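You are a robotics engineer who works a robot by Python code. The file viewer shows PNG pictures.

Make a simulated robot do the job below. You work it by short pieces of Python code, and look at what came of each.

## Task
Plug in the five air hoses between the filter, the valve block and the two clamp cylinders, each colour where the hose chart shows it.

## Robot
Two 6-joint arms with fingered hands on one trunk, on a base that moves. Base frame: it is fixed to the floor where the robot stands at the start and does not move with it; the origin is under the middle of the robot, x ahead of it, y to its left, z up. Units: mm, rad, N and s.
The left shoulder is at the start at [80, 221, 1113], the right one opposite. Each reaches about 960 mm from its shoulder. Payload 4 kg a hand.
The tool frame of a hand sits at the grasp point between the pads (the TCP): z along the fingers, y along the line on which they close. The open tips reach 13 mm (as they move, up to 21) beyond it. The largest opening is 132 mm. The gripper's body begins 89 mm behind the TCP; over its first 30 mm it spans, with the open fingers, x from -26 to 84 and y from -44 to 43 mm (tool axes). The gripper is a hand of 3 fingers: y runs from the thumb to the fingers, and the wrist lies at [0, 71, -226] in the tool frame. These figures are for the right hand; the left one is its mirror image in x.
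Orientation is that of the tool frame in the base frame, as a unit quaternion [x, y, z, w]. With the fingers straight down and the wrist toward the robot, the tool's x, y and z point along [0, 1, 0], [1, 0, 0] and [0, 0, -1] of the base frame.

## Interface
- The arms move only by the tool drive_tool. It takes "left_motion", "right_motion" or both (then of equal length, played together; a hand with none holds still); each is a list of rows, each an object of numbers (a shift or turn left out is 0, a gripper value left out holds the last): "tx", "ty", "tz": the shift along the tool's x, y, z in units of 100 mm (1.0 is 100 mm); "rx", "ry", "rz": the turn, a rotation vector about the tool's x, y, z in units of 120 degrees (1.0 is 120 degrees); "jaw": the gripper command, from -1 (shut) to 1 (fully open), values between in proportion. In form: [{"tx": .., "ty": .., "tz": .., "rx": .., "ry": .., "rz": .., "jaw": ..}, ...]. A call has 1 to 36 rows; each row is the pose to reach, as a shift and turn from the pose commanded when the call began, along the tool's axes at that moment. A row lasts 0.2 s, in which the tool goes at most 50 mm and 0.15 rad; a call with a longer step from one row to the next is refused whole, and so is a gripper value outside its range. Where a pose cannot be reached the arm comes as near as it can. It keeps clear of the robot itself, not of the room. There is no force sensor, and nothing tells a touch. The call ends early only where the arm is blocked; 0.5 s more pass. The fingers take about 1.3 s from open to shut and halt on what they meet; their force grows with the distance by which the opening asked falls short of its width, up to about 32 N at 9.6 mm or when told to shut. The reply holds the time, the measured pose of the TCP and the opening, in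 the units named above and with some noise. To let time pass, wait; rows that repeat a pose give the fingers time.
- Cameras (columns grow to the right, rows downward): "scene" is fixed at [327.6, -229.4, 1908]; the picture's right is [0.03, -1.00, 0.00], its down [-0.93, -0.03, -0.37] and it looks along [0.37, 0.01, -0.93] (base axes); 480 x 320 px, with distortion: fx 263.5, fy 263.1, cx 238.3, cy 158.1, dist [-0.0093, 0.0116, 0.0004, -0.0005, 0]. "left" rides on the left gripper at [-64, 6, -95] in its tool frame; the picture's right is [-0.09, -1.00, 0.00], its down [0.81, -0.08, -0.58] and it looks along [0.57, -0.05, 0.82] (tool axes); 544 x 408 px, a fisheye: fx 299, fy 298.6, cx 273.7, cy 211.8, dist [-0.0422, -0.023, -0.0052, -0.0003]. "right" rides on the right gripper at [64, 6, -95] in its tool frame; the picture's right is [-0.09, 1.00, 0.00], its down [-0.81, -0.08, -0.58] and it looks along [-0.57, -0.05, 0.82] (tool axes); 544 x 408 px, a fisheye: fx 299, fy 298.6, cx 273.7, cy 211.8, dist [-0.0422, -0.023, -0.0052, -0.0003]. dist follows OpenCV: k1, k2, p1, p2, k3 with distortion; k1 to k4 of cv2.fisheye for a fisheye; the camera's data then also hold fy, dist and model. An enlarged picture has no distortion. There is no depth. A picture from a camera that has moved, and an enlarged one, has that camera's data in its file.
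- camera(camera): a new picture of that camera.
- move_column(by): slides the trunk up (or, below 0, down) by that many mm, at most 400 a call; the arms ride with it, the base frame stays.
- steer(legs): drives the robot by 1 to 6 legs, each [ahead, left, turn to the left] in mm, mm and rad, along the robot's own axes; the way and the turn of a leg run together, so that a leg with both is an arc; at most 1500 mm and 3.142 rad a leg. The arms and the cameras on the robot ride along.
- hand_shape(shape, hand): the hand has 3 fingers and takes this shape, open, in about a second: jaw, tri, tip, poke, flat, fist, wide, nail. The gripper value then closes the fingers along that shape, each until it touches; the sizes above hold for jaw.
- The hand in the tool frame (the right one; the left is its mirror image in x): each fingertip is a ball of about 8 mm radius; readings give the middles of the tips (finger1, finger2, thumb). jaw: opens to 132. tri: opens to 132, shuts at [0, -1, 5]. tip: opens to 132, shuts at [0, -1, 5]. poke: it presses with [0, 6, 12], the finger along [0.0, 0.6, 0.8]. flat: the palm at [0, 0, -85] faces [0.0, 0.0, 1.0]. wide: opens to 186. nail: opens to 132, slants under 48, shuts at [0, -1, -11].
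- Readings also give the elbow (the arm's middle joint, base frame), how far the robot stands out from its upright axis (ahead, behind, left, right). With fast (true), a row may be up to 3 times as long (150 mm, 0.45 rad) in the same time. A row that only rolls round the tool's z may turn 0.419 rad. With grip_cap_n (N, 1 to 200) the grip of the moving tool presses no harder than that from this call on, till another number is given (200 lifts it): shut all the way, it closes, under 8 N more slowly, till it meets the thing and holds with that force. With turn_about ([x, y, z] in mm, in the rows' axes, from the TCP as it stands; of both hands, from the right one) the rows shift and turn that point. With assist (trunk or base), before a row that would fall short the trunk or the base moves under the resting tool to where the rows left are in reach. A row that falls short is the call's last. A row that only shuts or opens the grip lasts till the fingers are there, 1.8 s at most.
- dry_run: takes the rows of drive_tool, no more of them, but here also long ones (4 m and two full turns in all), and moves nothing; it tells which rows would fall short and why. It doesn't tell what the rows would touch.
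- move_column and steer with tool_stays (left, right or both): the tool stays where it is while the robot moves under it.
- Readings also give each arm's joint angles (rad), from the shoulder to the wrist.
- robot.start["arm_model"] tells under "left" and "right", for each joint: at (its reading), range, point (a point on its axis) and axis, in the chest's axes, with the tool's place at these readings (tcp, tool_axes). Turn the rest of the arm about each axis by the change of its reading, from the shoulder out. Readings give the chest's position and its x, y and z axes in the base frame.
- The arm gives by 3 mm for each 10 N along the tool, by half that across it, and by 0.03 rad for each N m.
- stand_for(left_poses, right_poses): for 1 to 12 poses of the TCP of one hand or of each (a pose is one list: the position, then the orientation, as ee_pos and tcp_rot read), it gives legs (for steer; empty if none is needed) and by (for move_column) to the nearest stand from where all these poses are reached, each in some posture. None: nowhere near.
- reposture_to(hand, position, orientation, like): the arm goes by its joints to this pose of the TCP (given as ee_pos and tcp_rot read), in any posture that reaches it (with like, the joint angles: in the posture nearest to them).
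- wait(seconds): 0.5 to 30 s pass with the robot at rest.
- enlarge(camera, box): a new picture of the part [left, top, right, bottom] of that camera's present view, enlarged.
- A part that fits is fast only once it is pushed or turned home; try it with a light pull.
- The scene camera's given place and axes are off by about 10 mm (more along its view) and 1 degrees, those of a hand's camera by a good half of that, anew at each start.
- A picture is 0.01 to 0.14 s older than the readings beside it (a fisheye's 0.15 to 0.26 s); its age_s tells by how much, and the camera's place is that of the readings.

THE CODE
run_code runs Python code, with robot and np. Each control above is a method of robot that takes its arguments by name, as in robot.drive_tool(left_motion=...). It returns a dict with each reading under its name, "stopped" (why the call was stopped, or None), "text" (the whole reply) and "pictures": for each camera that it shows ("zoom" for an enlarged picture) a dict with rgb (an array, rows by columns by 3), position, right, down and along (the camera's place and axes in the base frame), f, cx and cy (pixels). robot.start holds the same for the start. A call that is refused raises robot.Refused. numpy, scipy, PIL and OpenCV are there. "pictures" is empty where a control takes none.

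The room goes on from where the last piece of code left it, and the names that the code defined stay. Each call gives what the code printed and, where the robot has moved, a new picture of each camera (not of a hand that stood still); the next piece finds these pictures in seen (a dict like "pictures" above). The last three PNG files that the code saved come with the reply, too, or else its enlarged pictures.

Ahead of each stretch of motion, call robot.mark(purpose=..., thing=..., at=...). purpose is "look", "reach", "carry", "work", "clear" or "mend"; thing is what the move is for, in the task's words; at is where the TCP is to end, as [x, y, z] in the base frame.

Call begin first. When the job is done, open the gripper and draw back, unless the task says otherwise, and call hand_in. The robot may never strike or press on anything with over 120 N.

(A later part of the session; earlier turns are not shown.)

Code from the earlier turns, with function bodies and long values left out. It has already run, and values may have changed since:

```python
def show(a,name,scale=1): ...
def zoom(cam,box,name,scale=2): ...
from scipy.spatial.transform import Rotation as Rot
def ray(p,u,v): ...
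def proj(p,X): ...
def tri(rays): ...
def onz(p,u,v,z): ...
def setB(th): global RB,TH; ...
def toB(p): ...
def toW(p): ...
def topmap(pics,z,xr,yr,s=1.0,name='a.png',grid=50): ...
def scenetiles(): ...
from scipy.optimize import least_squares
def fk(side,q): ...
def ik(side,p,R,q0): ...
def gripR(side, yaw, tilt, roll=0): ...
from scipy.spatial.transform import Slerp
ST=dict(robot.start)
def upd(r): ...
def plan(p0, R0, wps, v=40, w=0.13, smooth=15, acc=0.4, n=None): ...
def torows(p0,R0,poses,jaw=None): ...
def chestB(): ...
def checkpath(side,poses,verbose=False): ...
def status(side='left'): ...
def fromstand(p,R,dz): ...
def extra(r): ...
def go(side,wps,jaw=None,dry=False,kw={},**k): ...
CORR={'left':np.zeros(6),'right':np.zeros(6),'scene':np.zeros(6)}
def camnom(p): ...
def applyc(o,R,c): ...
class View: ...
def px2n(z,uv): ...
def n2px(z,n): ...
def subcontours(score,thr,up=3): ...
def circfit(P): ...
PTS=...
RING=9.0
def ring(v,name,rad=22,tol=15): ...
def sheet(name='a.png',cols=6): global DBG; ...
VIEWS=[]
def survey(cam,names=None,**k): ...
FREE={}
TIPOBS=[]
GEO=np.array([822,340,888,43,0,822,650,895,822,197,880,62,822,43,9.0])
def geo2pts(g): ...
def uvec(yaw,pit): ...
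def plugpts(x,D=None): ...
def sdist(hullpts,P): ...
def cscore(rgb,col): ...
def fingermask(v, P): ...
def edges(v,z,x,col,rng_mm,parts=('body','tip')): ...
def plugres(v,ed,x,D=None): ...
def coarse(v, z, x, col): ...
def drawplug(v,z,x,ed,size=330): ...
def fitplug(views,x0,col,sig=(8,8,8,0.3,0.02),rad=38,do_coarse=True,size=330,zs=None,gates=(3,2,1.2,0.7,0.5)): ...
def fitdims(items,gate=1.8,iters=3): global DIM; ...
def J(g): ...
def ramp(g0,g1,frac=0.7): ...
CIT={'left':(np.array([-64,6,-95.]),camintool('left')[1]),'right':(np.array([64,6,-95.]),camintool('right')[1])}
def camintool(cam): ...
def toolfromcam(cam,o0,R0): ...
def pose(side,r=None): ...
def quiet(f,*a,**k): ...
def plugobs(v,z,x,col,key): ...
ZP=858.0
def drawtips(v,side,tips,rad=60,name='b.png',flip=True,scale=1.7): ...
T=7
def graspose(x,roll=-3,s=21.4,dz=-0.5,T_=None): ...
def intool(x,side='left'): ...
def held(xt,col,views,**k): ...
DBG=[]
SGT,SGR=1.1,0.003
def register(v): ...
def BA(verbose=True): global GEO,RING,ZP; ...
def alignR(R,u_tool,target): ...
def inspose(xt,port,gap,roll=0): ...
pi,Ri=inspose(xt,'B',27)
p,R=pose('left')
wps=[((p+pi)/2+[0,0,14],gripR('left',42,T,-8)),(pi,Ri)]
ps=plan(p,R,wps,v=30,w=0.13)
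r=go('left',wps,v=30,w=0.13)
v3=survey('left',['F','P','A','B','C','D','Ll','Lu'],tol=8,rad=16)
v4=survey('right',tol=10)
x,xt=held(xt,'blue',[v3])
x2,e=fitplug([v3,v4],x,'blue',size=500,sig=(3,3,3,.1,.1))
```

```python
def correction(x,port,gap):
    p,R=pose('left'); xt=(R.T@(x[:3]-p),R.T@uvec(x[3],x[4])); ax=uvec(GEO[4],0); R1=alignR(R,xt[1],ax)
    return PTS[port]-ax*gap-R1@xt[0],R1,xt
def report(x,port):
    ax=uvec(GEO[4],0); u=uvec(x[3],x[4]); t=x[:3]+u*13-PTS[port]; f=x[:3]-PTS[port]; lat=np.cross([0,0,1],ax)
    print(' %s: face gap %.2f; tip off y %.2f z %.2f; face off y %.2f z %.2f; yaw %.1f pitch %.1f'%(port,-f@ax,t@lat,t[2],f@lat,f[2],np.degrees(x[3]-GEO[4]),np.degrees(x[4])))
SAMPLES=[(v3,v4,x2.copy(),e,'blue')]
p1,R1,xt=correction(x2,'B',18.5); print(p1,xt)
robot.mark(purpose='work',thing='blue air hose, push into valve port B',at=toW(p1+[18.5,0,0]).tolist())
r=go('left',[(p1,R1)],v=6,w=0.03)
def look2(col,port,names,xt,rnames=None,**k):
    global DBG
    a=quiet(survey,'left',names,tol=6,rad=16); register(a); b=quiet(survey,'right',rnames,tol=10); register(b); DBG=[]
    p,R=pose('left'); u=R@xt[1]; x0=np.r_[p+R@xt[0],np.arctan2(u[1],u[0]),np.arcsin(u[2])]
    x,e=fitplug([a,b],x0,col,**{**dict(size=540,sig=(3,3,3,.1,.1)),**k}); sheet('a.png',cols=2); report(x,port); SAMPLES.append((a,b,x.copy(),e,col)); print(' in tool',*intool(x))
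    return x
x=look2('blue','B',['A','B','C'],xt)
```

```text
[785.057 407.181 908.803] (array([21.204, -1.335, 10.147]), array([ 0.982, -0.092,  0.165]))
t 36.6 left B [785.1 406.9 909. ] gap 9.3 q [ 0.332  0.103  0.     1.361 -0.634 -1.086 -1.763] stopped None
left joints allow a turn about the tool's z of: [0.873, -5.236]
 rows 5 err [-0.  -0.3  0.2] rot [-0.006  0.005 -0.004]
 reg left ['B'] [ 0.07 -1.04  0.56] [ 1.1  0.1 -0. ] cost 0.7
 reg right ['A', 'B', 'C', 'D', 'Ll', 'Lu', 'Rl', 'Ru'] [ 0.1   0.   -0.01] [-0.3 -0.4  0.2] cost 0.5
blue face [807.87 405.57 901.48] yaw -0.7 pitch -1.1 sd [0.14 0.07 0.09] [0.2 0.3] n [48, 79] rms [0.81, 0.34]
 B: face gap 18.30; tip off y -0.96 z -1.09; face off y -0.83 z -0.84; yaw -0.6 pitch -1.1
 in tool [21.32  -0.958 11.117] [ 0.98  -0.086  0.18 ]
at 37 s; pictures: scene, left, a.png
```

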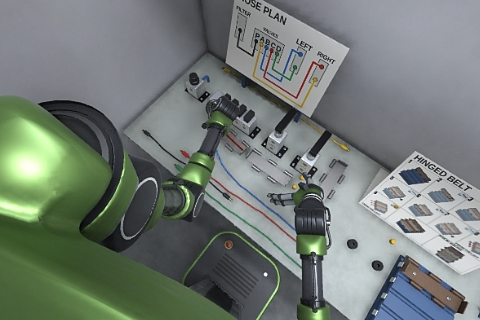

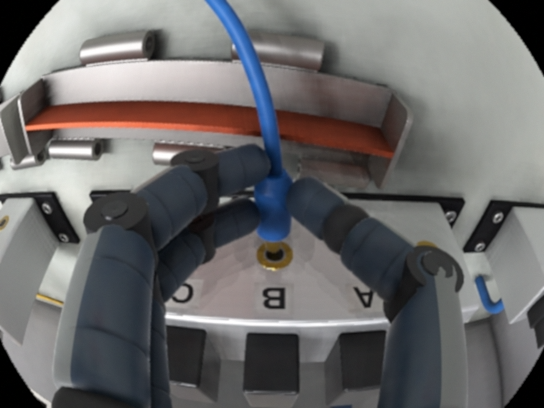

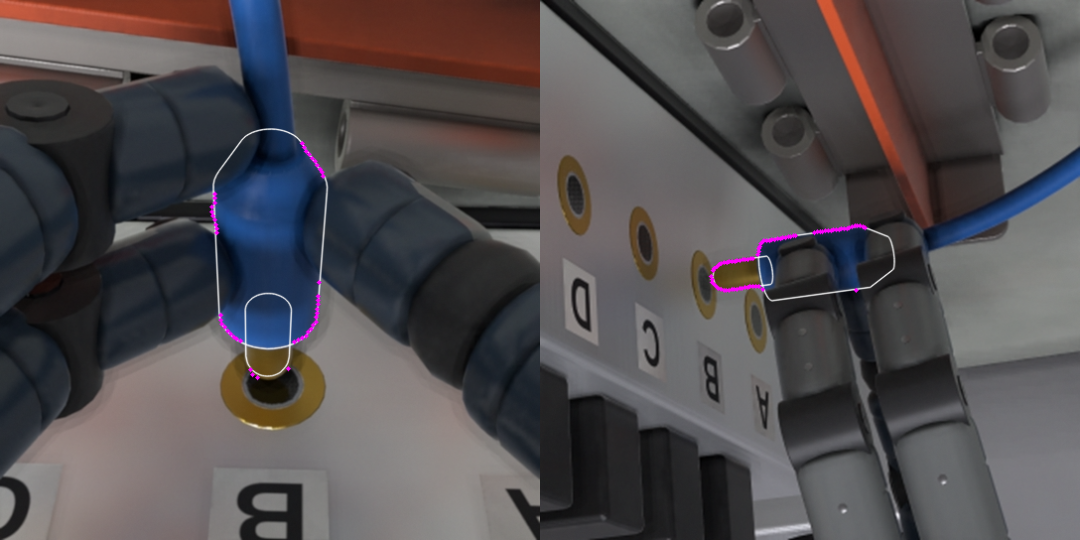

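```python
def push(x,port,over=1.5,v=4):
    ax=uvec(GEO[4],0); gap=(PTS[port]-x[:3])@ax
    p1,R1,xt=correction(x,port,max(min(gap,17.0),gap-8) if gap>17 else gap); p2=correction(x,port,-over)[0]
    p0,R0=pose('left'); n1=max(2,int(np.ceil(np.linalg.norm(p1-p0)/3))); n2=int(np.ceil(np.linalg.norm(p2-p1)/v))
    sl=Slerp([0,1],Rot.from_matrix([R0,R1]))
    poses=[(p0+(p1-p0)*(i+1)/n1,sl((i+1)/n1).as_matrix()) for i in range(n1)]+[(p1+(p2-p1)*(i+1)/n2,R1) for i in range(n2)]
    r=upd(robot.drive_tool(left_motion=torows(p0,R0,poses))); status(); extra(r); p,R=pose('left')
    print(' err',(p-p2).round(2),Rot.from_matrix(R@R1.T).as_rotvec().round(3),r['left_fingertips']); return xt
xt=push(x,'B')
x=look2('blue','B',['A','C'],xt,do_coarse=False)
```

```text
t 38.4 left B [800.  408.6 910.2] gap 7.5 q [ 0.319  0.143  0.     1.311 -0.646 -1.079 -1.73 ] stopped None
left joints allow a turn about the tool's z of: [0.873, -5.236]
 err [-4.68  1.14  0.78] [ 0.003  0.007 -0.001] [[-12.5, 11.7, 4.8], [11.1, 11.9, 4.7], [0.2, -10.9, 4.0]]
 reg left [] [0. 0. 0.] [0. 0. 0.] cost 0.0
 reg right ['B', 'C', 'D', 'Ll', 'Lu', 'Rl', 'Ru'] [-1.03 -0.13  1.54] [-0.3 -2.3  0.9] cost 2.0
blue face [820.56 407.25 901.86] yaw -0.9 pitch 4.4 sd [0.18 0.07 0.15] [0.3 0.4] n [47, 52] rms [0.72, 0.34]
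 B: face gap 5.62; tip off y 0.69 z 0.54; face off y 0.88 z -0.46; yaw -0.8 pitch 4.4
 in tool [18.803 -0.501 11.771] [ 0.993 -0.073  0.097]
at 38 s; pictures: scene, left, a.png
```

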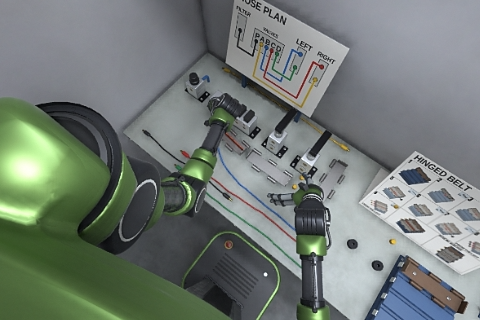

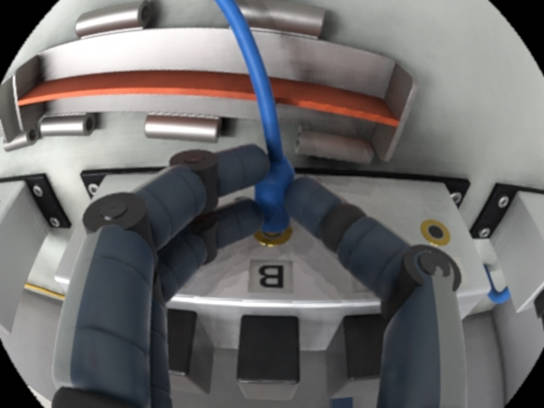

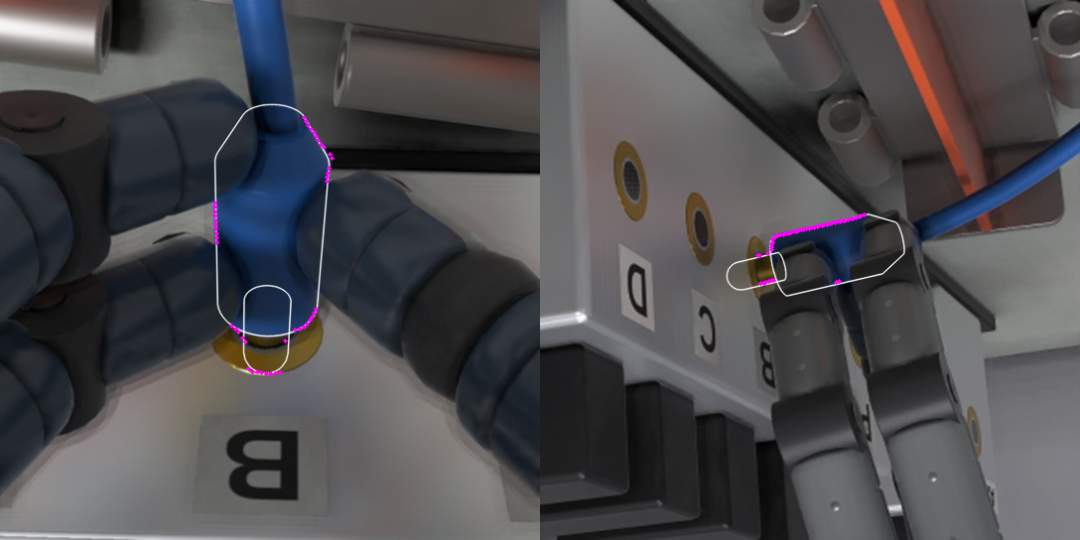

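```python
b=SAMPLES[-1][1]; a=SAMPLES[-1][0]
z=b.zoom(PTS['B']-[8,0,0],20); print(z['f']); show(z['rgb'][::-1,::-1],'a.png',1.6)
z=a.zoom(PTS['B']-[8,0,0],18); show(z['rgb'][::-1,::-1],'b.png',1.6)
print(ST['chest position'],ST['chest axes'],ST['robot x, y, heading'])
```

```text
2029.4
[204.2, -186.9, 1576.4] [[0.8035, -0.5953, 0.0001], [0.5953, 0.8035, -0.0001], [0.0, 0.0001, 1.0]] [203.0, -188.3, -0.633]
at 38 s; pictures: a.png, b.png
```

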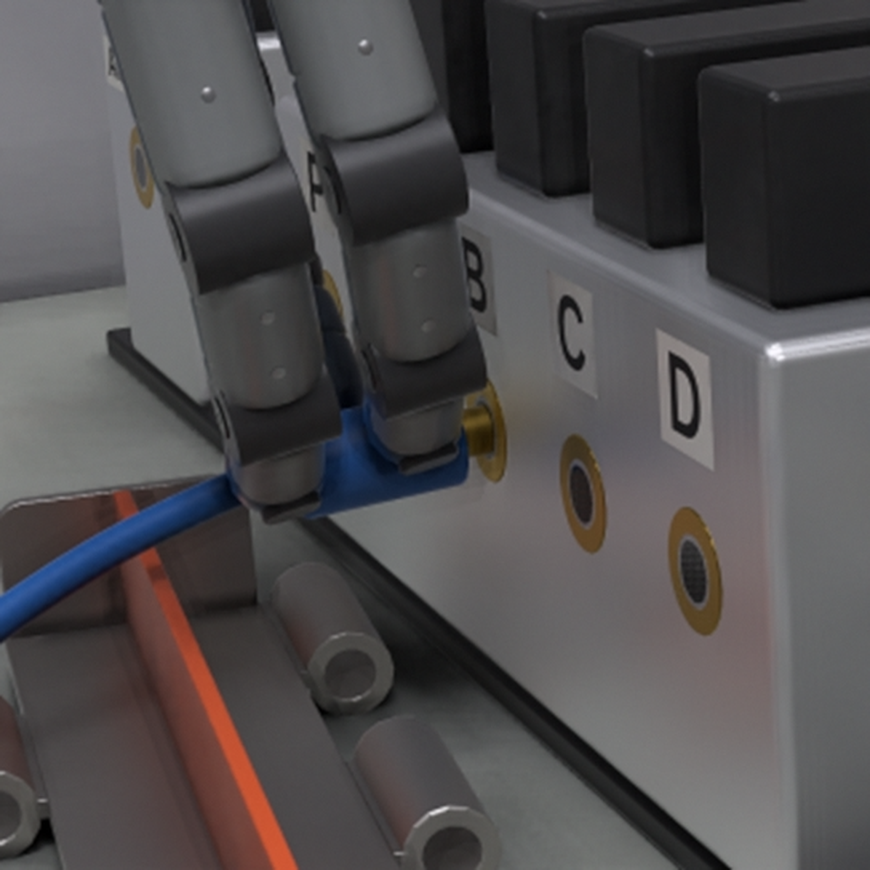

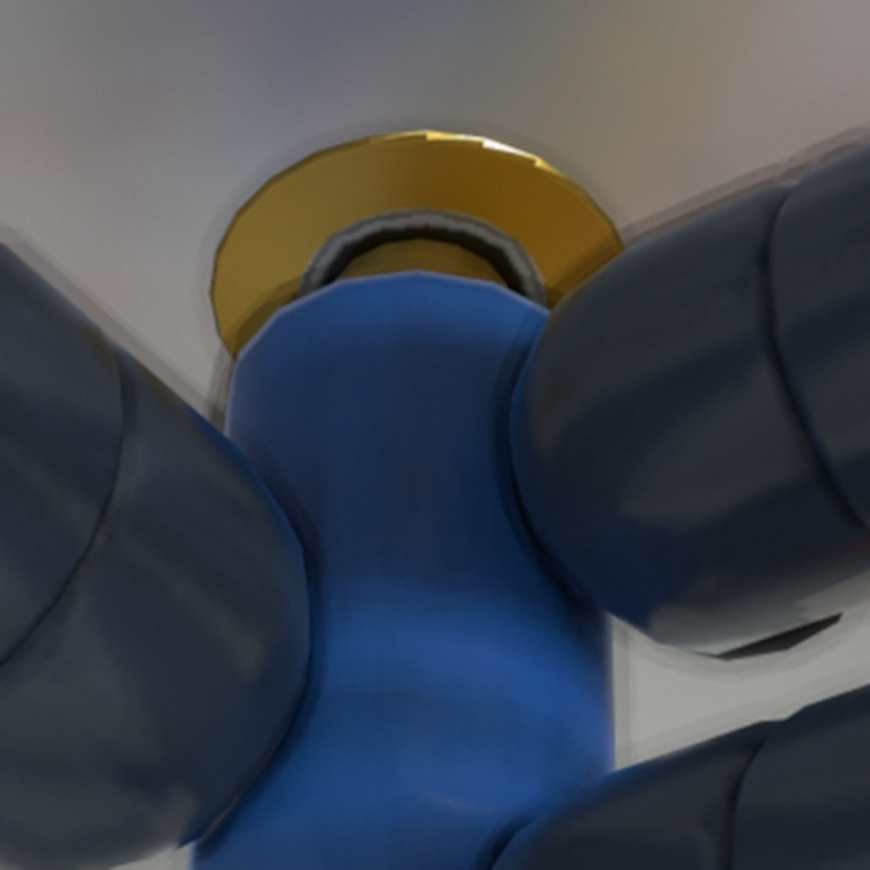

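```python
p,R=pose('left'); pc=p-np.array([-4.68,1.14,0.78]); Rc_=Rot.from_rotvec([-0.003,-0.007,0.001]).as_matrix()@R
def rowsfrom(pc,Rc_,seq):
    return torows(pc,Rc_,[(s[0],s[1]) for s in seq],[s[2] for s in seq])
UT=np.array([0.995,-0.07,0.07]); UT/=np.linalg.norm(UT); FT=np.array([22.3,-1.2,6.0])
pn,Rn=inspose((FT,UT),'B',5.6); print(pn)
prel=np.array([p[0]-1,pc[1],pc[2]])
Rm=Slerp([0,1],Rot.from_matrix([Rc_,Rn]))(0.5).as_matrix()
robot.mark(purpose='work',thing='blue air hose plug, grip lower to push it home in port B',at=toW(pn).tolist())
seq=[(prel,Rc_,None),(prel,Rc_,J(20)),((prel+pn)/2,Rm,None),(pn,Rn,None)]
r=upd(robot.drive_tool(left_motion=rowsfrom(pc,Rc_,seq))); status(); extra(r); print(pose('left')[0]-pn,r['left_fingertips'])
x=look2('blue','B',['A','B','C','P'],(FT,UT),do_coarse=False)
```

```text
[797.883 406.812 906.739]
t 40.6 left B [796.6 409.2 906.9] gap 21.0 q [ 0.3    0.197  0.     1.244 -0.675 -1.168 -1.745] stopped None
left joints allow a turn about the tool's z of: [0.873, -5.061]
[-1.265  2.429  0.142] [[-12.5, 18.0, 5.1], [11.7, 18.1, 5.2], [0.2, -19.0, 3.5]]
 reg left ['B', 'P'] [-1.39  1.64  2.1 ] [-1.2 -2.4  0.1] cost 4.3
 reg right ['B', 'C', 'D', 'Ll', 'Lu', 'Rl', 'Ru'] [-1.3  -0.99  0.94] [ 0.8 -1.9  0.9] cost 2.0
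blue face [819.86 406.39 901.38] yaw 0.1 pitch 2.4 sd [0.14 0.07 0.16] [0.2 0.4] n [105, 23] rms [1.01, 1.17]
 B: face gap 6.32; tip off y 0.06 z -0.39; face off y 0.01 z -0.94; yaw 0.2 pitch 2.4
 in tool [22.916  1.25   7.211] [ 0.997 -0.07   0.031]
at 41 s; pictures: scene, left, a.png
```

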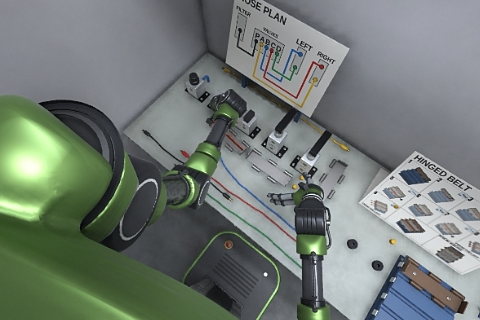

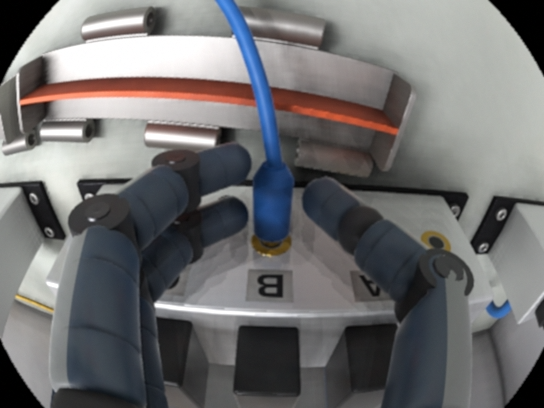

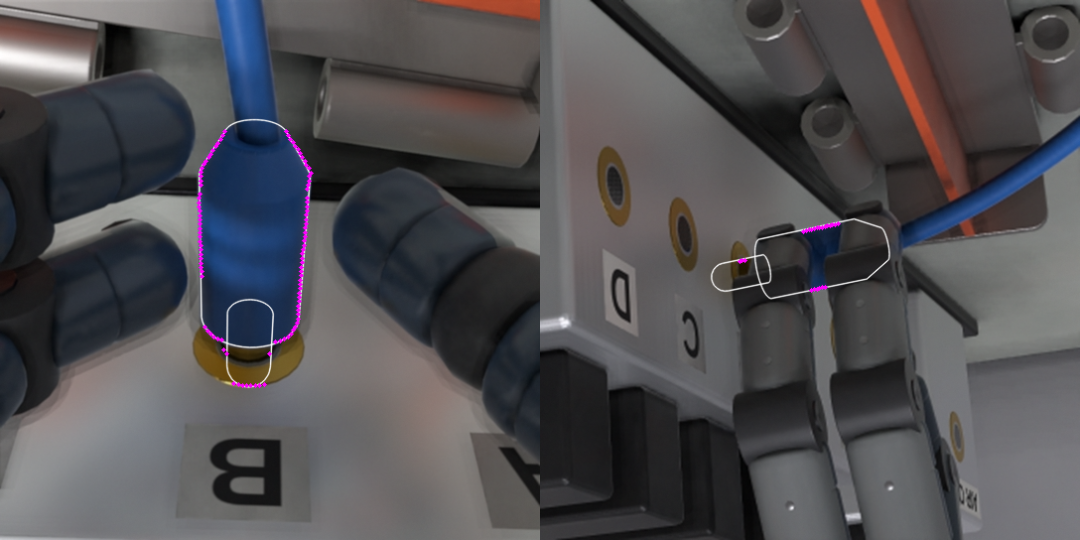

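```python
def truepose(v):
    o,R=applyc(v.o0,v.R0,v.d); return toolfromcam(v.cam,o,R)
def intoolv(x,v):
    p,R=truepose(v); return R.T@(x[:3]-p),R.T@uvec(x[3],x[4])
print(intoolv(x,SAMPLES[-1][0]))
def rel(seq,**kw):
    # shifts in bench axes from the commanded pose; (shift, jaw[, turn vector])
    p,R=pose('left'); rows=torows(p,R,[(p+np.array(s[0],float),(Rot.from_rotvec(s[2]).as_matrix()@R if len(s)>2 else R)) for s in seq],[s[1] for s in seq])
    r=upd(robot.drive_tool(left_motion=rows,**kw)); status(); extra(r); print(' moved',(pose('left')[0]-p).round(2),r['left_fingertips']); return r
robot.mark(purpose='work',thing='blue air hose, push home in valve port B',at=toW(pn+[8,0,0]).tolist())
g=np.array([-1.5,-0.5,-2.2])
rel([(g,None),(g,-1),(g+[1,0,1.8],None),(g+[3.5,0,1.8],None),(g+[6,0,1.8],None),(g+[8,0,1.8],None)])
x=look2('blue','B',['A','B','C','P'],(FT,UT),do_coarse=False); print(intoolv(x,SAMPLES[-1][0]))
b=SAMPLES[-1][1]; z=b.zoom(PTS['B']-[8,0,0],20); show(z['rgb'][::-1,::-1],'b.png',1.3)
```

```text
(array([20.106, -0.198,  6.528]), array([ 0.997, -0.072,  0.033]))
t 42.5 left B [797.  408.3 906.2] gap 7.4 q [ 0.297  0.208  0.     1.22  -0.679 -1.169 -1.742] stopped None
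left joints allow a turn about the tool's z of: [0.873, -5.061]
 moved [ 0.43 -0.94 -0.69] [[-12.4, 11.5, 5.5], [12.0, 13.9, 5.6], [0.6, -10.7, 3.3]]
 reg left ['B', 'P'] [-0.73 -0.79  1.35] [ 0.9 -1.4 -0. ] cost 1.6
 reg right ['B', 'C', 'D', 'Ll', 'Lu', 'Rl', 'Ru'] [-0.65 -1.18  0.37] [ 0.8 -0.5  1.2] cost 1.2
blue face [819.99 405.82 901.81] yaw 1.6 pitch 1.9 sd [0.15 0.08 0.12] [0.2 0.5] n [48, 32] rms [0.56, 0.25]
 B: face gap 6.19; tip off y -0.16 z -0.08; face off y -0.55 z -0.51; yaw 1.7 pitch 1.9
 in tool [22.73   0.902  5.849] [ 0.995 -0.096  0.031]
(array([22.605, -0.003,  4.211]), array([ 0.995, -0.097,  0.03 ]))
at 42 s; pictures: scene, left, a.png, b.png
```

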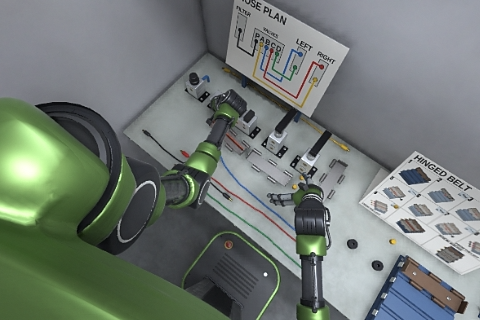

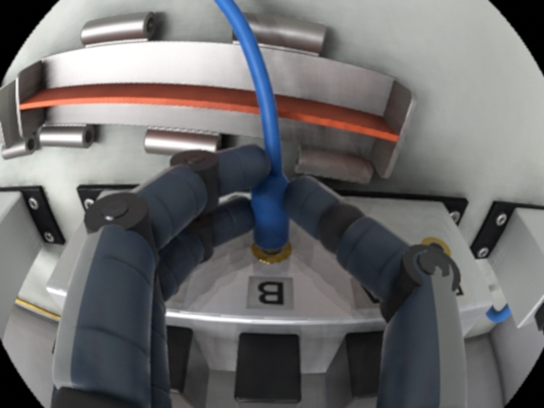

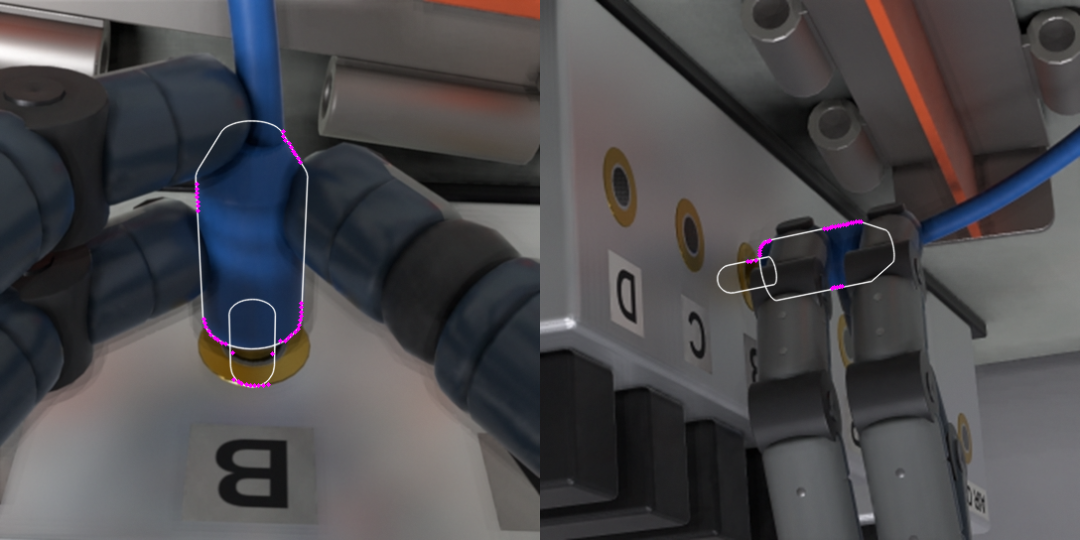

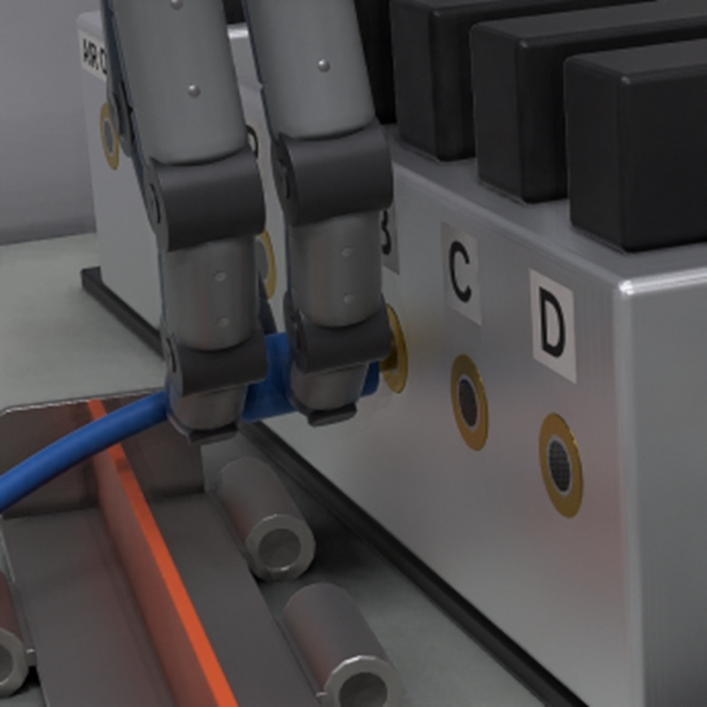

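```python
rel([([1.5,0.3,0.4],None),([3.2,0.5,0.7],None)])
x=look2('blue','B',['A','B','C','P'],(FT,UT),do_coarse=False); print(intoolv(x,SAMPLES[-1][0]))
b=SAMPLES[-1][1]; z=b.zoom(PTS['B']-[8,0,0],20); show(z['rgb'][::-1,::-1],'b.png',1.3)
print(ST['chest position'],ST['chest axes'],ST['robot x, y, heading'])
```

```text
t 43.1 left B [799.4 408.4 906. ] gap 7.4 q [ 0.295  0.213  0.     1.215 -0.679 -1.171 -1.742] stopped None
left joints allow a turn about the tool's z of: [0.873, -5.061]
 moved [ 2.37  0.12 -0.22] [[-12.4, 11.5, 5.5], [12.0, 13.9, 5.6], [0.6, -10.7, 3.3]]
 reg left ['B', 'P'] [-0.66 -1.3   0.84] [ 1.2 -1.1 -0.2] cost 1.4
 reg right ['B', 'C', 'D', 'Ll', 'Lu', 'Rl', 'Ru'] [-0.7  -1.23  0.33] [ 0.8 -0.7  1.3] cost 1.3
blue face [821.26 406.   901.56] yaw 1.5 pitch 0.6 sd [0.18 0.08 0.19] [0.3 0.5] n [46, 32] rms [0.76, 0.59]
 B: face gap 4.91; tip off y -0.01 z -0.61; face off y -0.37 z -0.76; yaw 1.6 pitch 0.6
 in tool [21.647  0.903  5.741] [ 0.994 -0.095  0.049]
(array([22.279,  0.043,  4.199]), array([ 0.994, -0.095,  0.048]))
[204.6, -186.2, 1576.0] [[0.8035, -0.5954, 0.0004], [0.5954, 0.8035, -0.0005], [0.0, 0.0007, 1.0]] [203.0, -188.3, -0.633]
at 43 s; pictures: scene, a.png, b.png
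```

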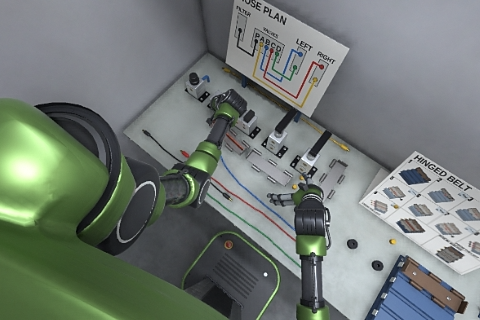

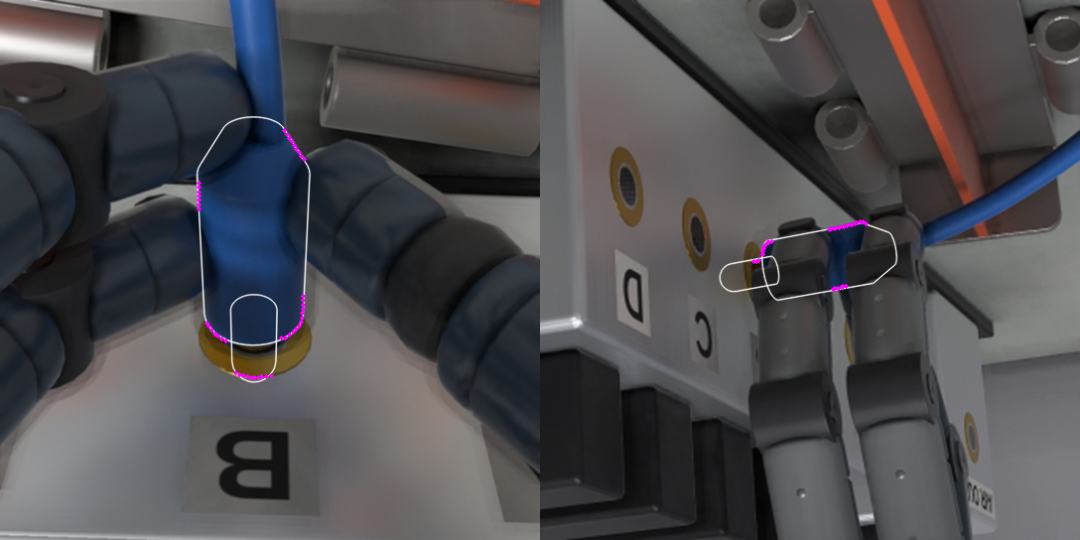

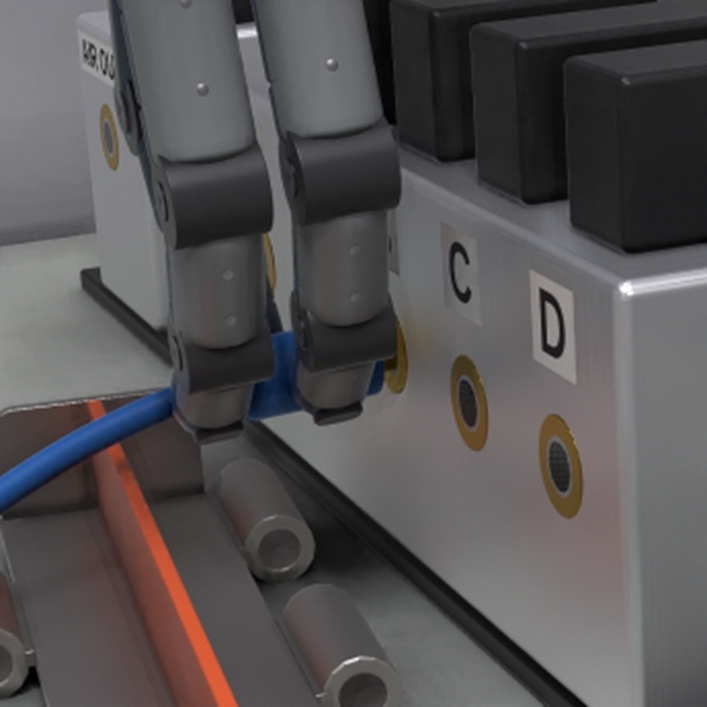

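```python
rel([([1.8,0.1,0.3],None),([3.5,0.2,0.5],None)])
x=look2('blue','B',['A','B','C','P'],(FT,UT),do_coarse=False); print(intoolv(x,SAMPLES[-1][0]))
b=SAMPLES[-1][1]; z=b.zoom(PTS['B']-[8,0,0],20); show(z['rgb'][::-1,::-1],'b.png',1.3)
print(ST['chest position'],ST['chest axes'],ST['robot x, y, heading'])
```

```text
t 44.1 left B [803.3 408.7 904.7] gap 7.5 q [ 0.291  0.227  0.     1.197 -0.682 -1.173 -1.737] stopped None
left joints allow a turn about the tool's z of: [0.873, -5.061]
 moved [ 3.84  0.28 -1.24] [[-12.4, 11.5, 5.5], [12.0, 13.9, 5.6], [0.6, -10.7, 3.3]]
 reg left ['B', 'P'] [-0.91 -1.12 -0.53] [ 0.9 -0.5 -0.8] cost 1.3
 reg right ['C', 'D', 'Ll', 'Lu', 'Rl', 'Ru'] [-0.04 -1.08 -0.29] [ 0.3 -0.3  1.2] cost 0.7
blue face [824.53 406.04 901.11] yaw 1.0 pitch -1.7 sd [0.19 0.08 0.24] [0.2 0.6] n [38, 25] rms [0.31, 0.52]
 B: face gap 1.65; tip off y -0.07 z -1.60; face off y -0.32 z -1.21; yaw 1.1 pitch -1.7
 in tool [21.151  1.16   4.877] [ 0.992 -0.087  0.089]
(array([22.363,  0.071,  4.586]), array([ 0.992, -0.087,  0.088]))
[205.1, -186.3, 1576.1] [[0.8034, -0.5954, 0.0002], [0.5954, 0.8034, -0.0007], [0.0003, 0.0006, 1.0]] [203.1, -188.3, -0.633]
at 44 s; pictures: scene, left, a.png, b.png
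```

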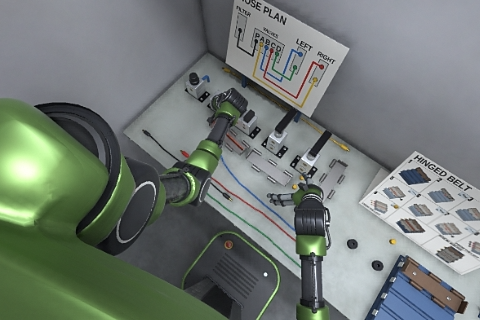

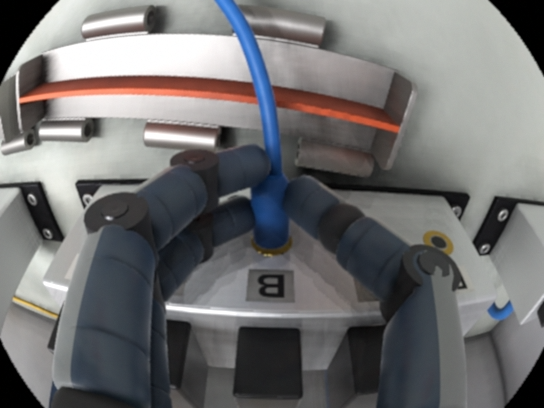

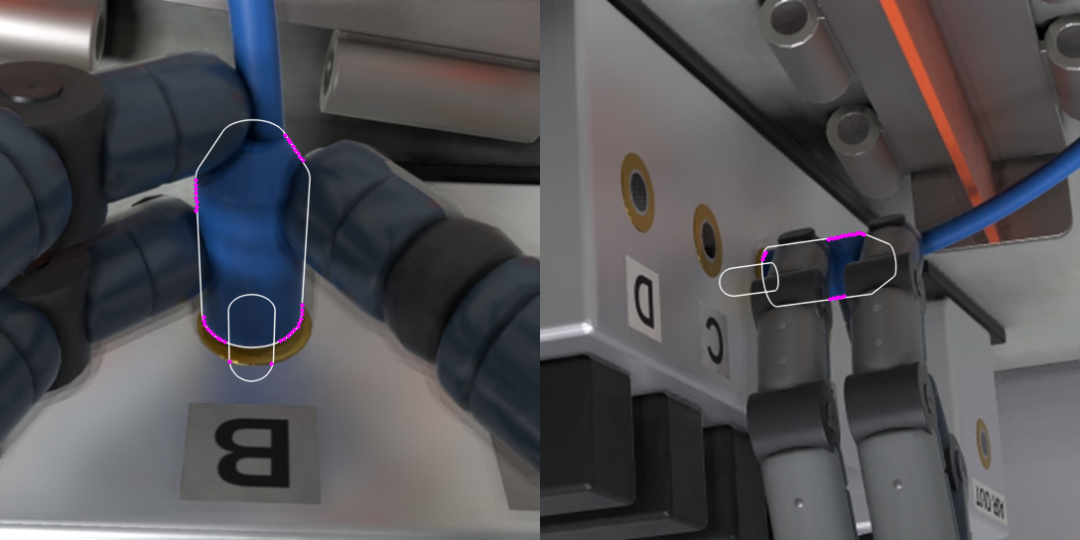

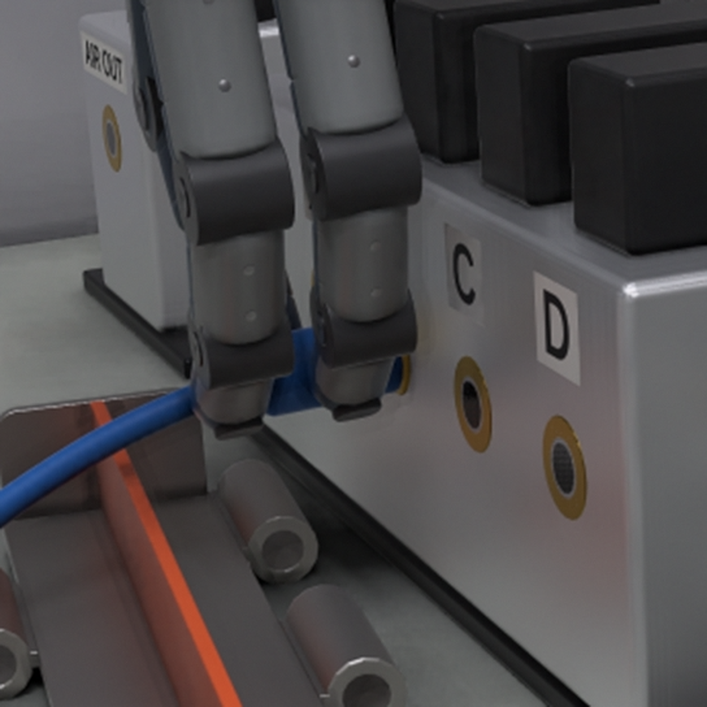

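```python
rel([([1.5,0,0],None),([3.0,0,0],None)])
x=look2('blue','B',['A','B','C','P'],(FT,UT),do_coarse=False); print(intoolv(x,SAMPLES[-1][0]))
a=SAMPLES[-1][0]; z=a.zoom(PTS['B']-[8,0,0],18); show(z['rgb'][::-1,::-1],'b.png',1.3)
```

```text
t 44.8 left B [803.3 408.7 904.8] gap 7.5 q [ 0.29   0.232  0.     1.189 -0.684 -1.173 -1.735] stopped None
left joints allow a turn about the tool's z of: [0.873, -5.061]
 moved [0.06 0.03 0.04] [[-12.4, 11.5, 5.5], [12.0, 13.9, 5.6], [0.6, -10.7, 3.3]]
 reg left ['B', 'P'] [-0.89  0.05  0.49] [ 0.  -1.2 -0.7] cost 0.6
 reg right ['C', 'D', 'Ll', 'Lu', 'Rl', 'Ru'] [-0.28  0.11 -0.02] [-1.3 -1.2  0.8] cost 0.3
blue face [826.19 406.05 901.06] yaw 0.8 pitch -1.6 sd [0.19 0.09 0.21] [0.3 0.6] n [36, 24] rms [0.31, 0.55]
 B: face gap -0.01; tip off y -0.11 z -1.62; face off y -0.31 z -1.26; yaw 0.9 pitch -1.6
 in tool [22.748  1.078  5.035] [ 0.993 -0.083  0.086]
(array([22.332,  0.075,  4.669]), array([ 0.993, -0.083,  0.086]))
at 45 s; pictures: scene, a.png, b.png
```

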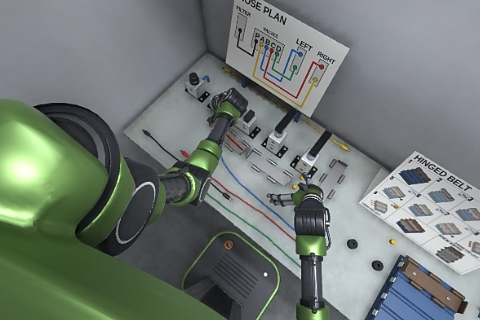

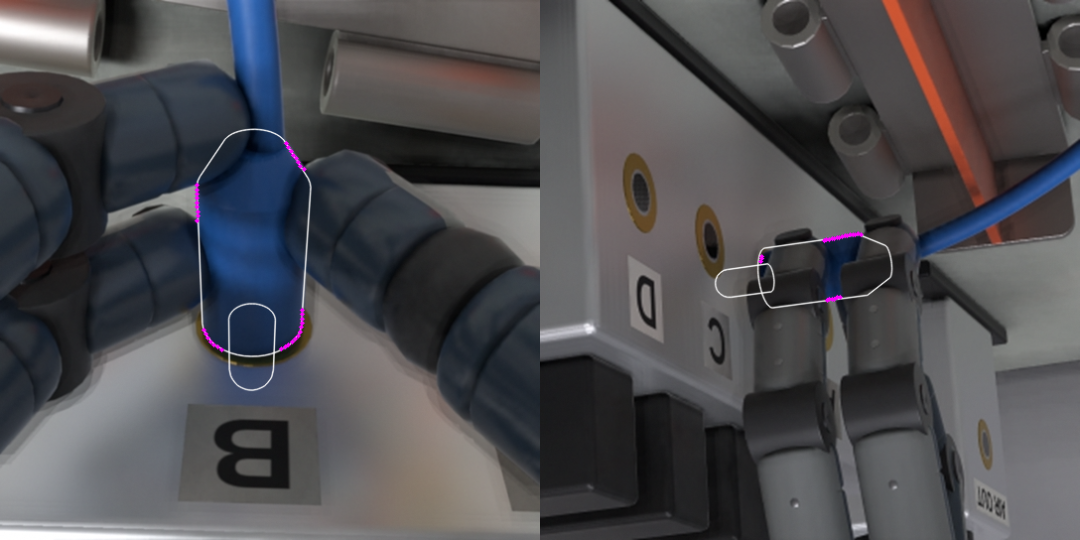

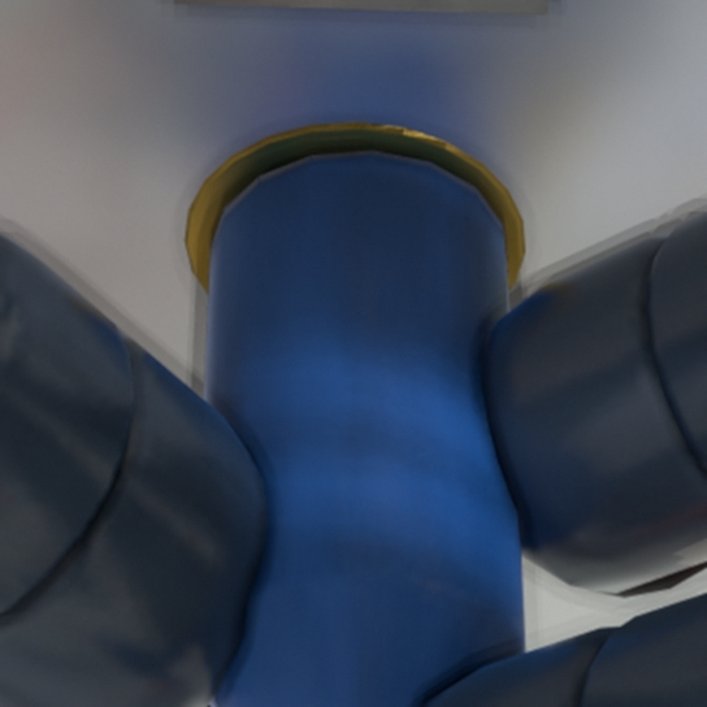

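```python
robot.mark(purpose='work',thing='blue air hose, light pull to test port B',at=toW(pose('left')[0]-[3,0,0]).tolist())
rel([([-4,0,0],None),([-8,0,0],None),([-11,0,0],None)])
x=look2('blue','B',['A','B','C','P'],(FT,UT),do_coarse=False); print(intoolv(x,SAMPLES[-1][0]),truepose(SAMPLES[-1][0])[0],truepose(SAMPLES[-2][0])[0])
a=SAMPLES[-1][0]; z=a.zoom(PTS['B']-[8,0,0],18); show(z['rgb'][::-1,::-1],'b.png',1.3)
```

```text
t 45.7 left B [801.4 408.5 905.2] gap 7.5 q [ 0.295  0.211  0.     1.222 -0.679 -1.168 -1.74 ] stopped None
left joints allow a turn about the tool's z of: [0.873, -5.061]
 moved [-1.94 -0.23  0.47] [[-12.4, 11.5, 5.5], [12.0, 13.9, 5.6], [0.6, -10.7, 3.3]]
 reg left ['B', 'P'] [-0.71  0.86  1.52] [-0.6 -1.6 -0.4] cost 1.7
 reg right ['C', 'D', 'Ll', 'Lu', 'Rl', 'Ru'] [0.11 0.54 1.1 ] [-1.3 -0.9  0.1] cost 0.8
blue face [825.83 405.89 901.64] yaw 0.7 pitch -0.2 sd [0.18 0.08 0.2 ] [0.3 0.6] n [39, 27] rms [0.48, 0.58]
 B: face gap 0.35; tip off y -0.29 z -0.73; face off y -0.48 z -0.68; yaw 0.8 pitch -0.2
 in tool [24.264  0.877  5.29 ] [ 0.994 -0.083  0.073]
(array([22.548,  0.121,  4.604]), array([ 0.994, -0.084,  0.073])) [803.08  407.636 904.658] [803.684 407.707 904.428]
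at 46 s; pictures: scene, a.png, b.png
```

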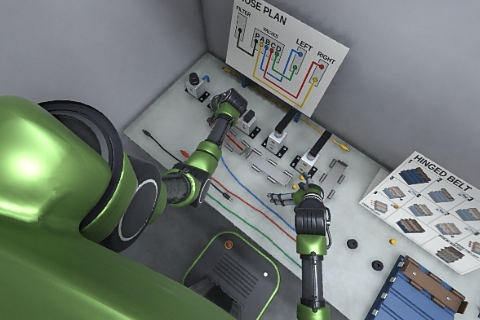

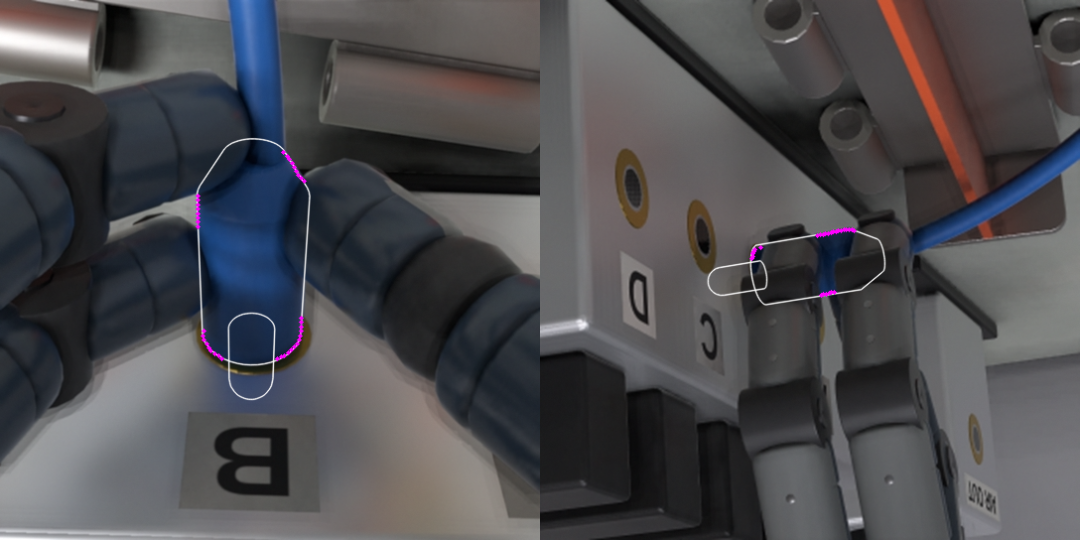

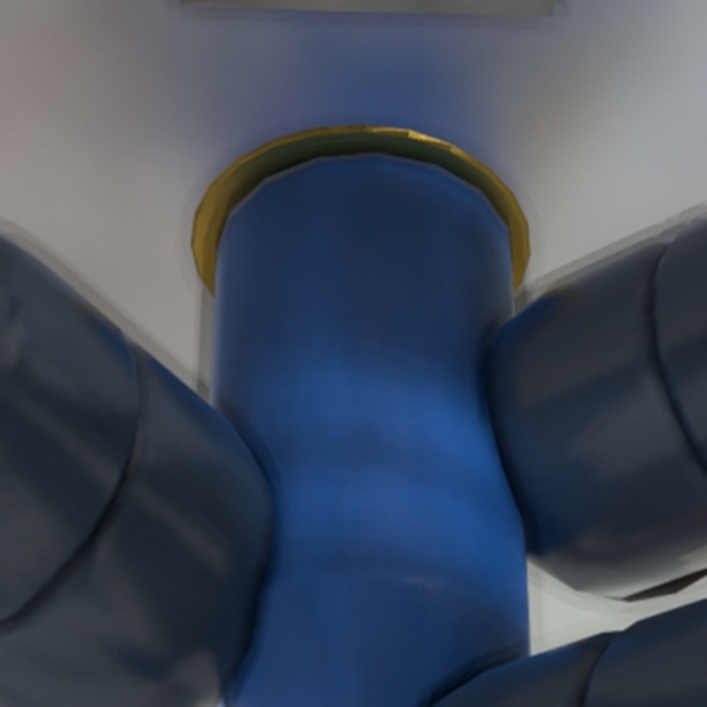

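```python
def fkB(q,side='left'):
    c,Rc=chestB(); p,R,_=fk(side,q); return c+Rc@p
H=[('free18',[0.332,0.103,0,1.361,-0.634,-1.086,-1.763]),('push1',[0.319,0.143,0,1.311,-0.646,-1.079,-1.73]),('open',[0.3,0.197,0,1.244,-0.675,-1.168,-1.745]),('p2',[0.297,0.208,0,1.22,-0.679,-1.169,-1.742]),('p3',[0.295,0.213,0,1.215,-0.679,-1.171,-1.742]),('p4',[0.291,0.227,0,1.197,-0.682,-1.173,-1.737]),('p5',[0.29,0.232,0,1.189,-0.684,-1.173,-1.735]),('pull',ST['left_joint angles'])]
for (n,q),s in zip(H,SAMPLES[1:]): print(n,fkB(q).round(1),truepose(s[0])[0].round(1),s[0].tp.round(1),(fkB(q)-truepose(s[0])[0]).round(1))
robot.mark(purpose='clear',thing='blue air hose plug in port B',at=toW(pose('left')[0]).tolist())
rel([([0,0,0],J(20))])
x=look2('blue','B',['A','B','C','P'],(FT,UT),do_coarse=False); s=SAMPLES[-1]; print(fkB(ST['left_joint angles']).round(1),truepose(s[0])[0].round(1))
a=SAMPLES[-1][0]; z=a.zoom(PTS['B']-[8,0,0],18); show(z['rgb'][::-1,::-1],'b.png',1.3)
```

```text
free18 [782.1 405.3 909.7] [784.6 406.9 907.8] [785.1 406.9 909. ] [-2.5 -1.7  1.9]
push1 [799.5 405.8 910.5] [800.  408.6 910.2] [800.  408.6 910.2] [-0.5 -2.8  0.3]
open [796.  406.6 908.8] [799.4 407.6 906.4] [796.6 409.2 906.9] [-3.3 -1.   2.5]
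p2 [796.4 406.1 905.4] [797.2 407.4 904.6] [797.  408.3 906.2] [-0.8 -1.3  0.9]
p3 [798.1 405.7 906. ] [798.8 407.6 904.4] [799.4 408.4 906. ] [-0.7 -1.9  1.6]
p4 [802.4 405.6 906.3] [802.  407.7 904.4] [803.3 408.7 904.7] [ 0.4 -2.1  1.9]
p5 [803.4 405.8 906. ] [803.7 407.7 904.4] [803.3 408.7 904.8] [-0.2 -1.9  1.5]
pull [799.7 406.  907.7] [803.1 407.6 904.7] [801.4 408.5 905.2] [-3.4 -1.6  3. ]
t 46.6 left B [802.6 409.3 906.9] gap 22.4 q [ 0.295  0.209  0.     1.227 -0.677 -1.166 -1.738] stopped None
left joints allow a turn about the tool's z of: [0.873, -5.061]
 moved [1.25 0.77 1.66] [[-12.4, 18.5, 5.2], [11.7, 18.9, 4.7], [0.1, -19.3, 3.6]]
 reg left ['B', 'P'] [-1.54  0.47  1.61] [-0.3 -2.2 -0.1] cost 2.3
 reg right ['C', 'D', 'Ll', 'Lu', 'Rl', 'Ru'] [-0.55  0.45  1.26] [-1.2 -1.4  0.2] cost 1.1
blue face [826.02 406.17 901.54] yaw 1.4 pitch -0.4 sd [0.17 0.11 0.24] [0.3 0.6] n [74, 24] rms [1.17, 0.77]
 B: face gap 0.16; tip off y 0.15 z -0.87; face off y -0.19 z -0.78; yaw 1.5 pitch -0.4
 in tool [23.092  1.486  7.086] [ 0.992 -0.093  0.081]
[800.3 405.8 908.6] [804.1 407.5 906. ]
at 47 s; pictures: scene, left, a.png, b.png
```

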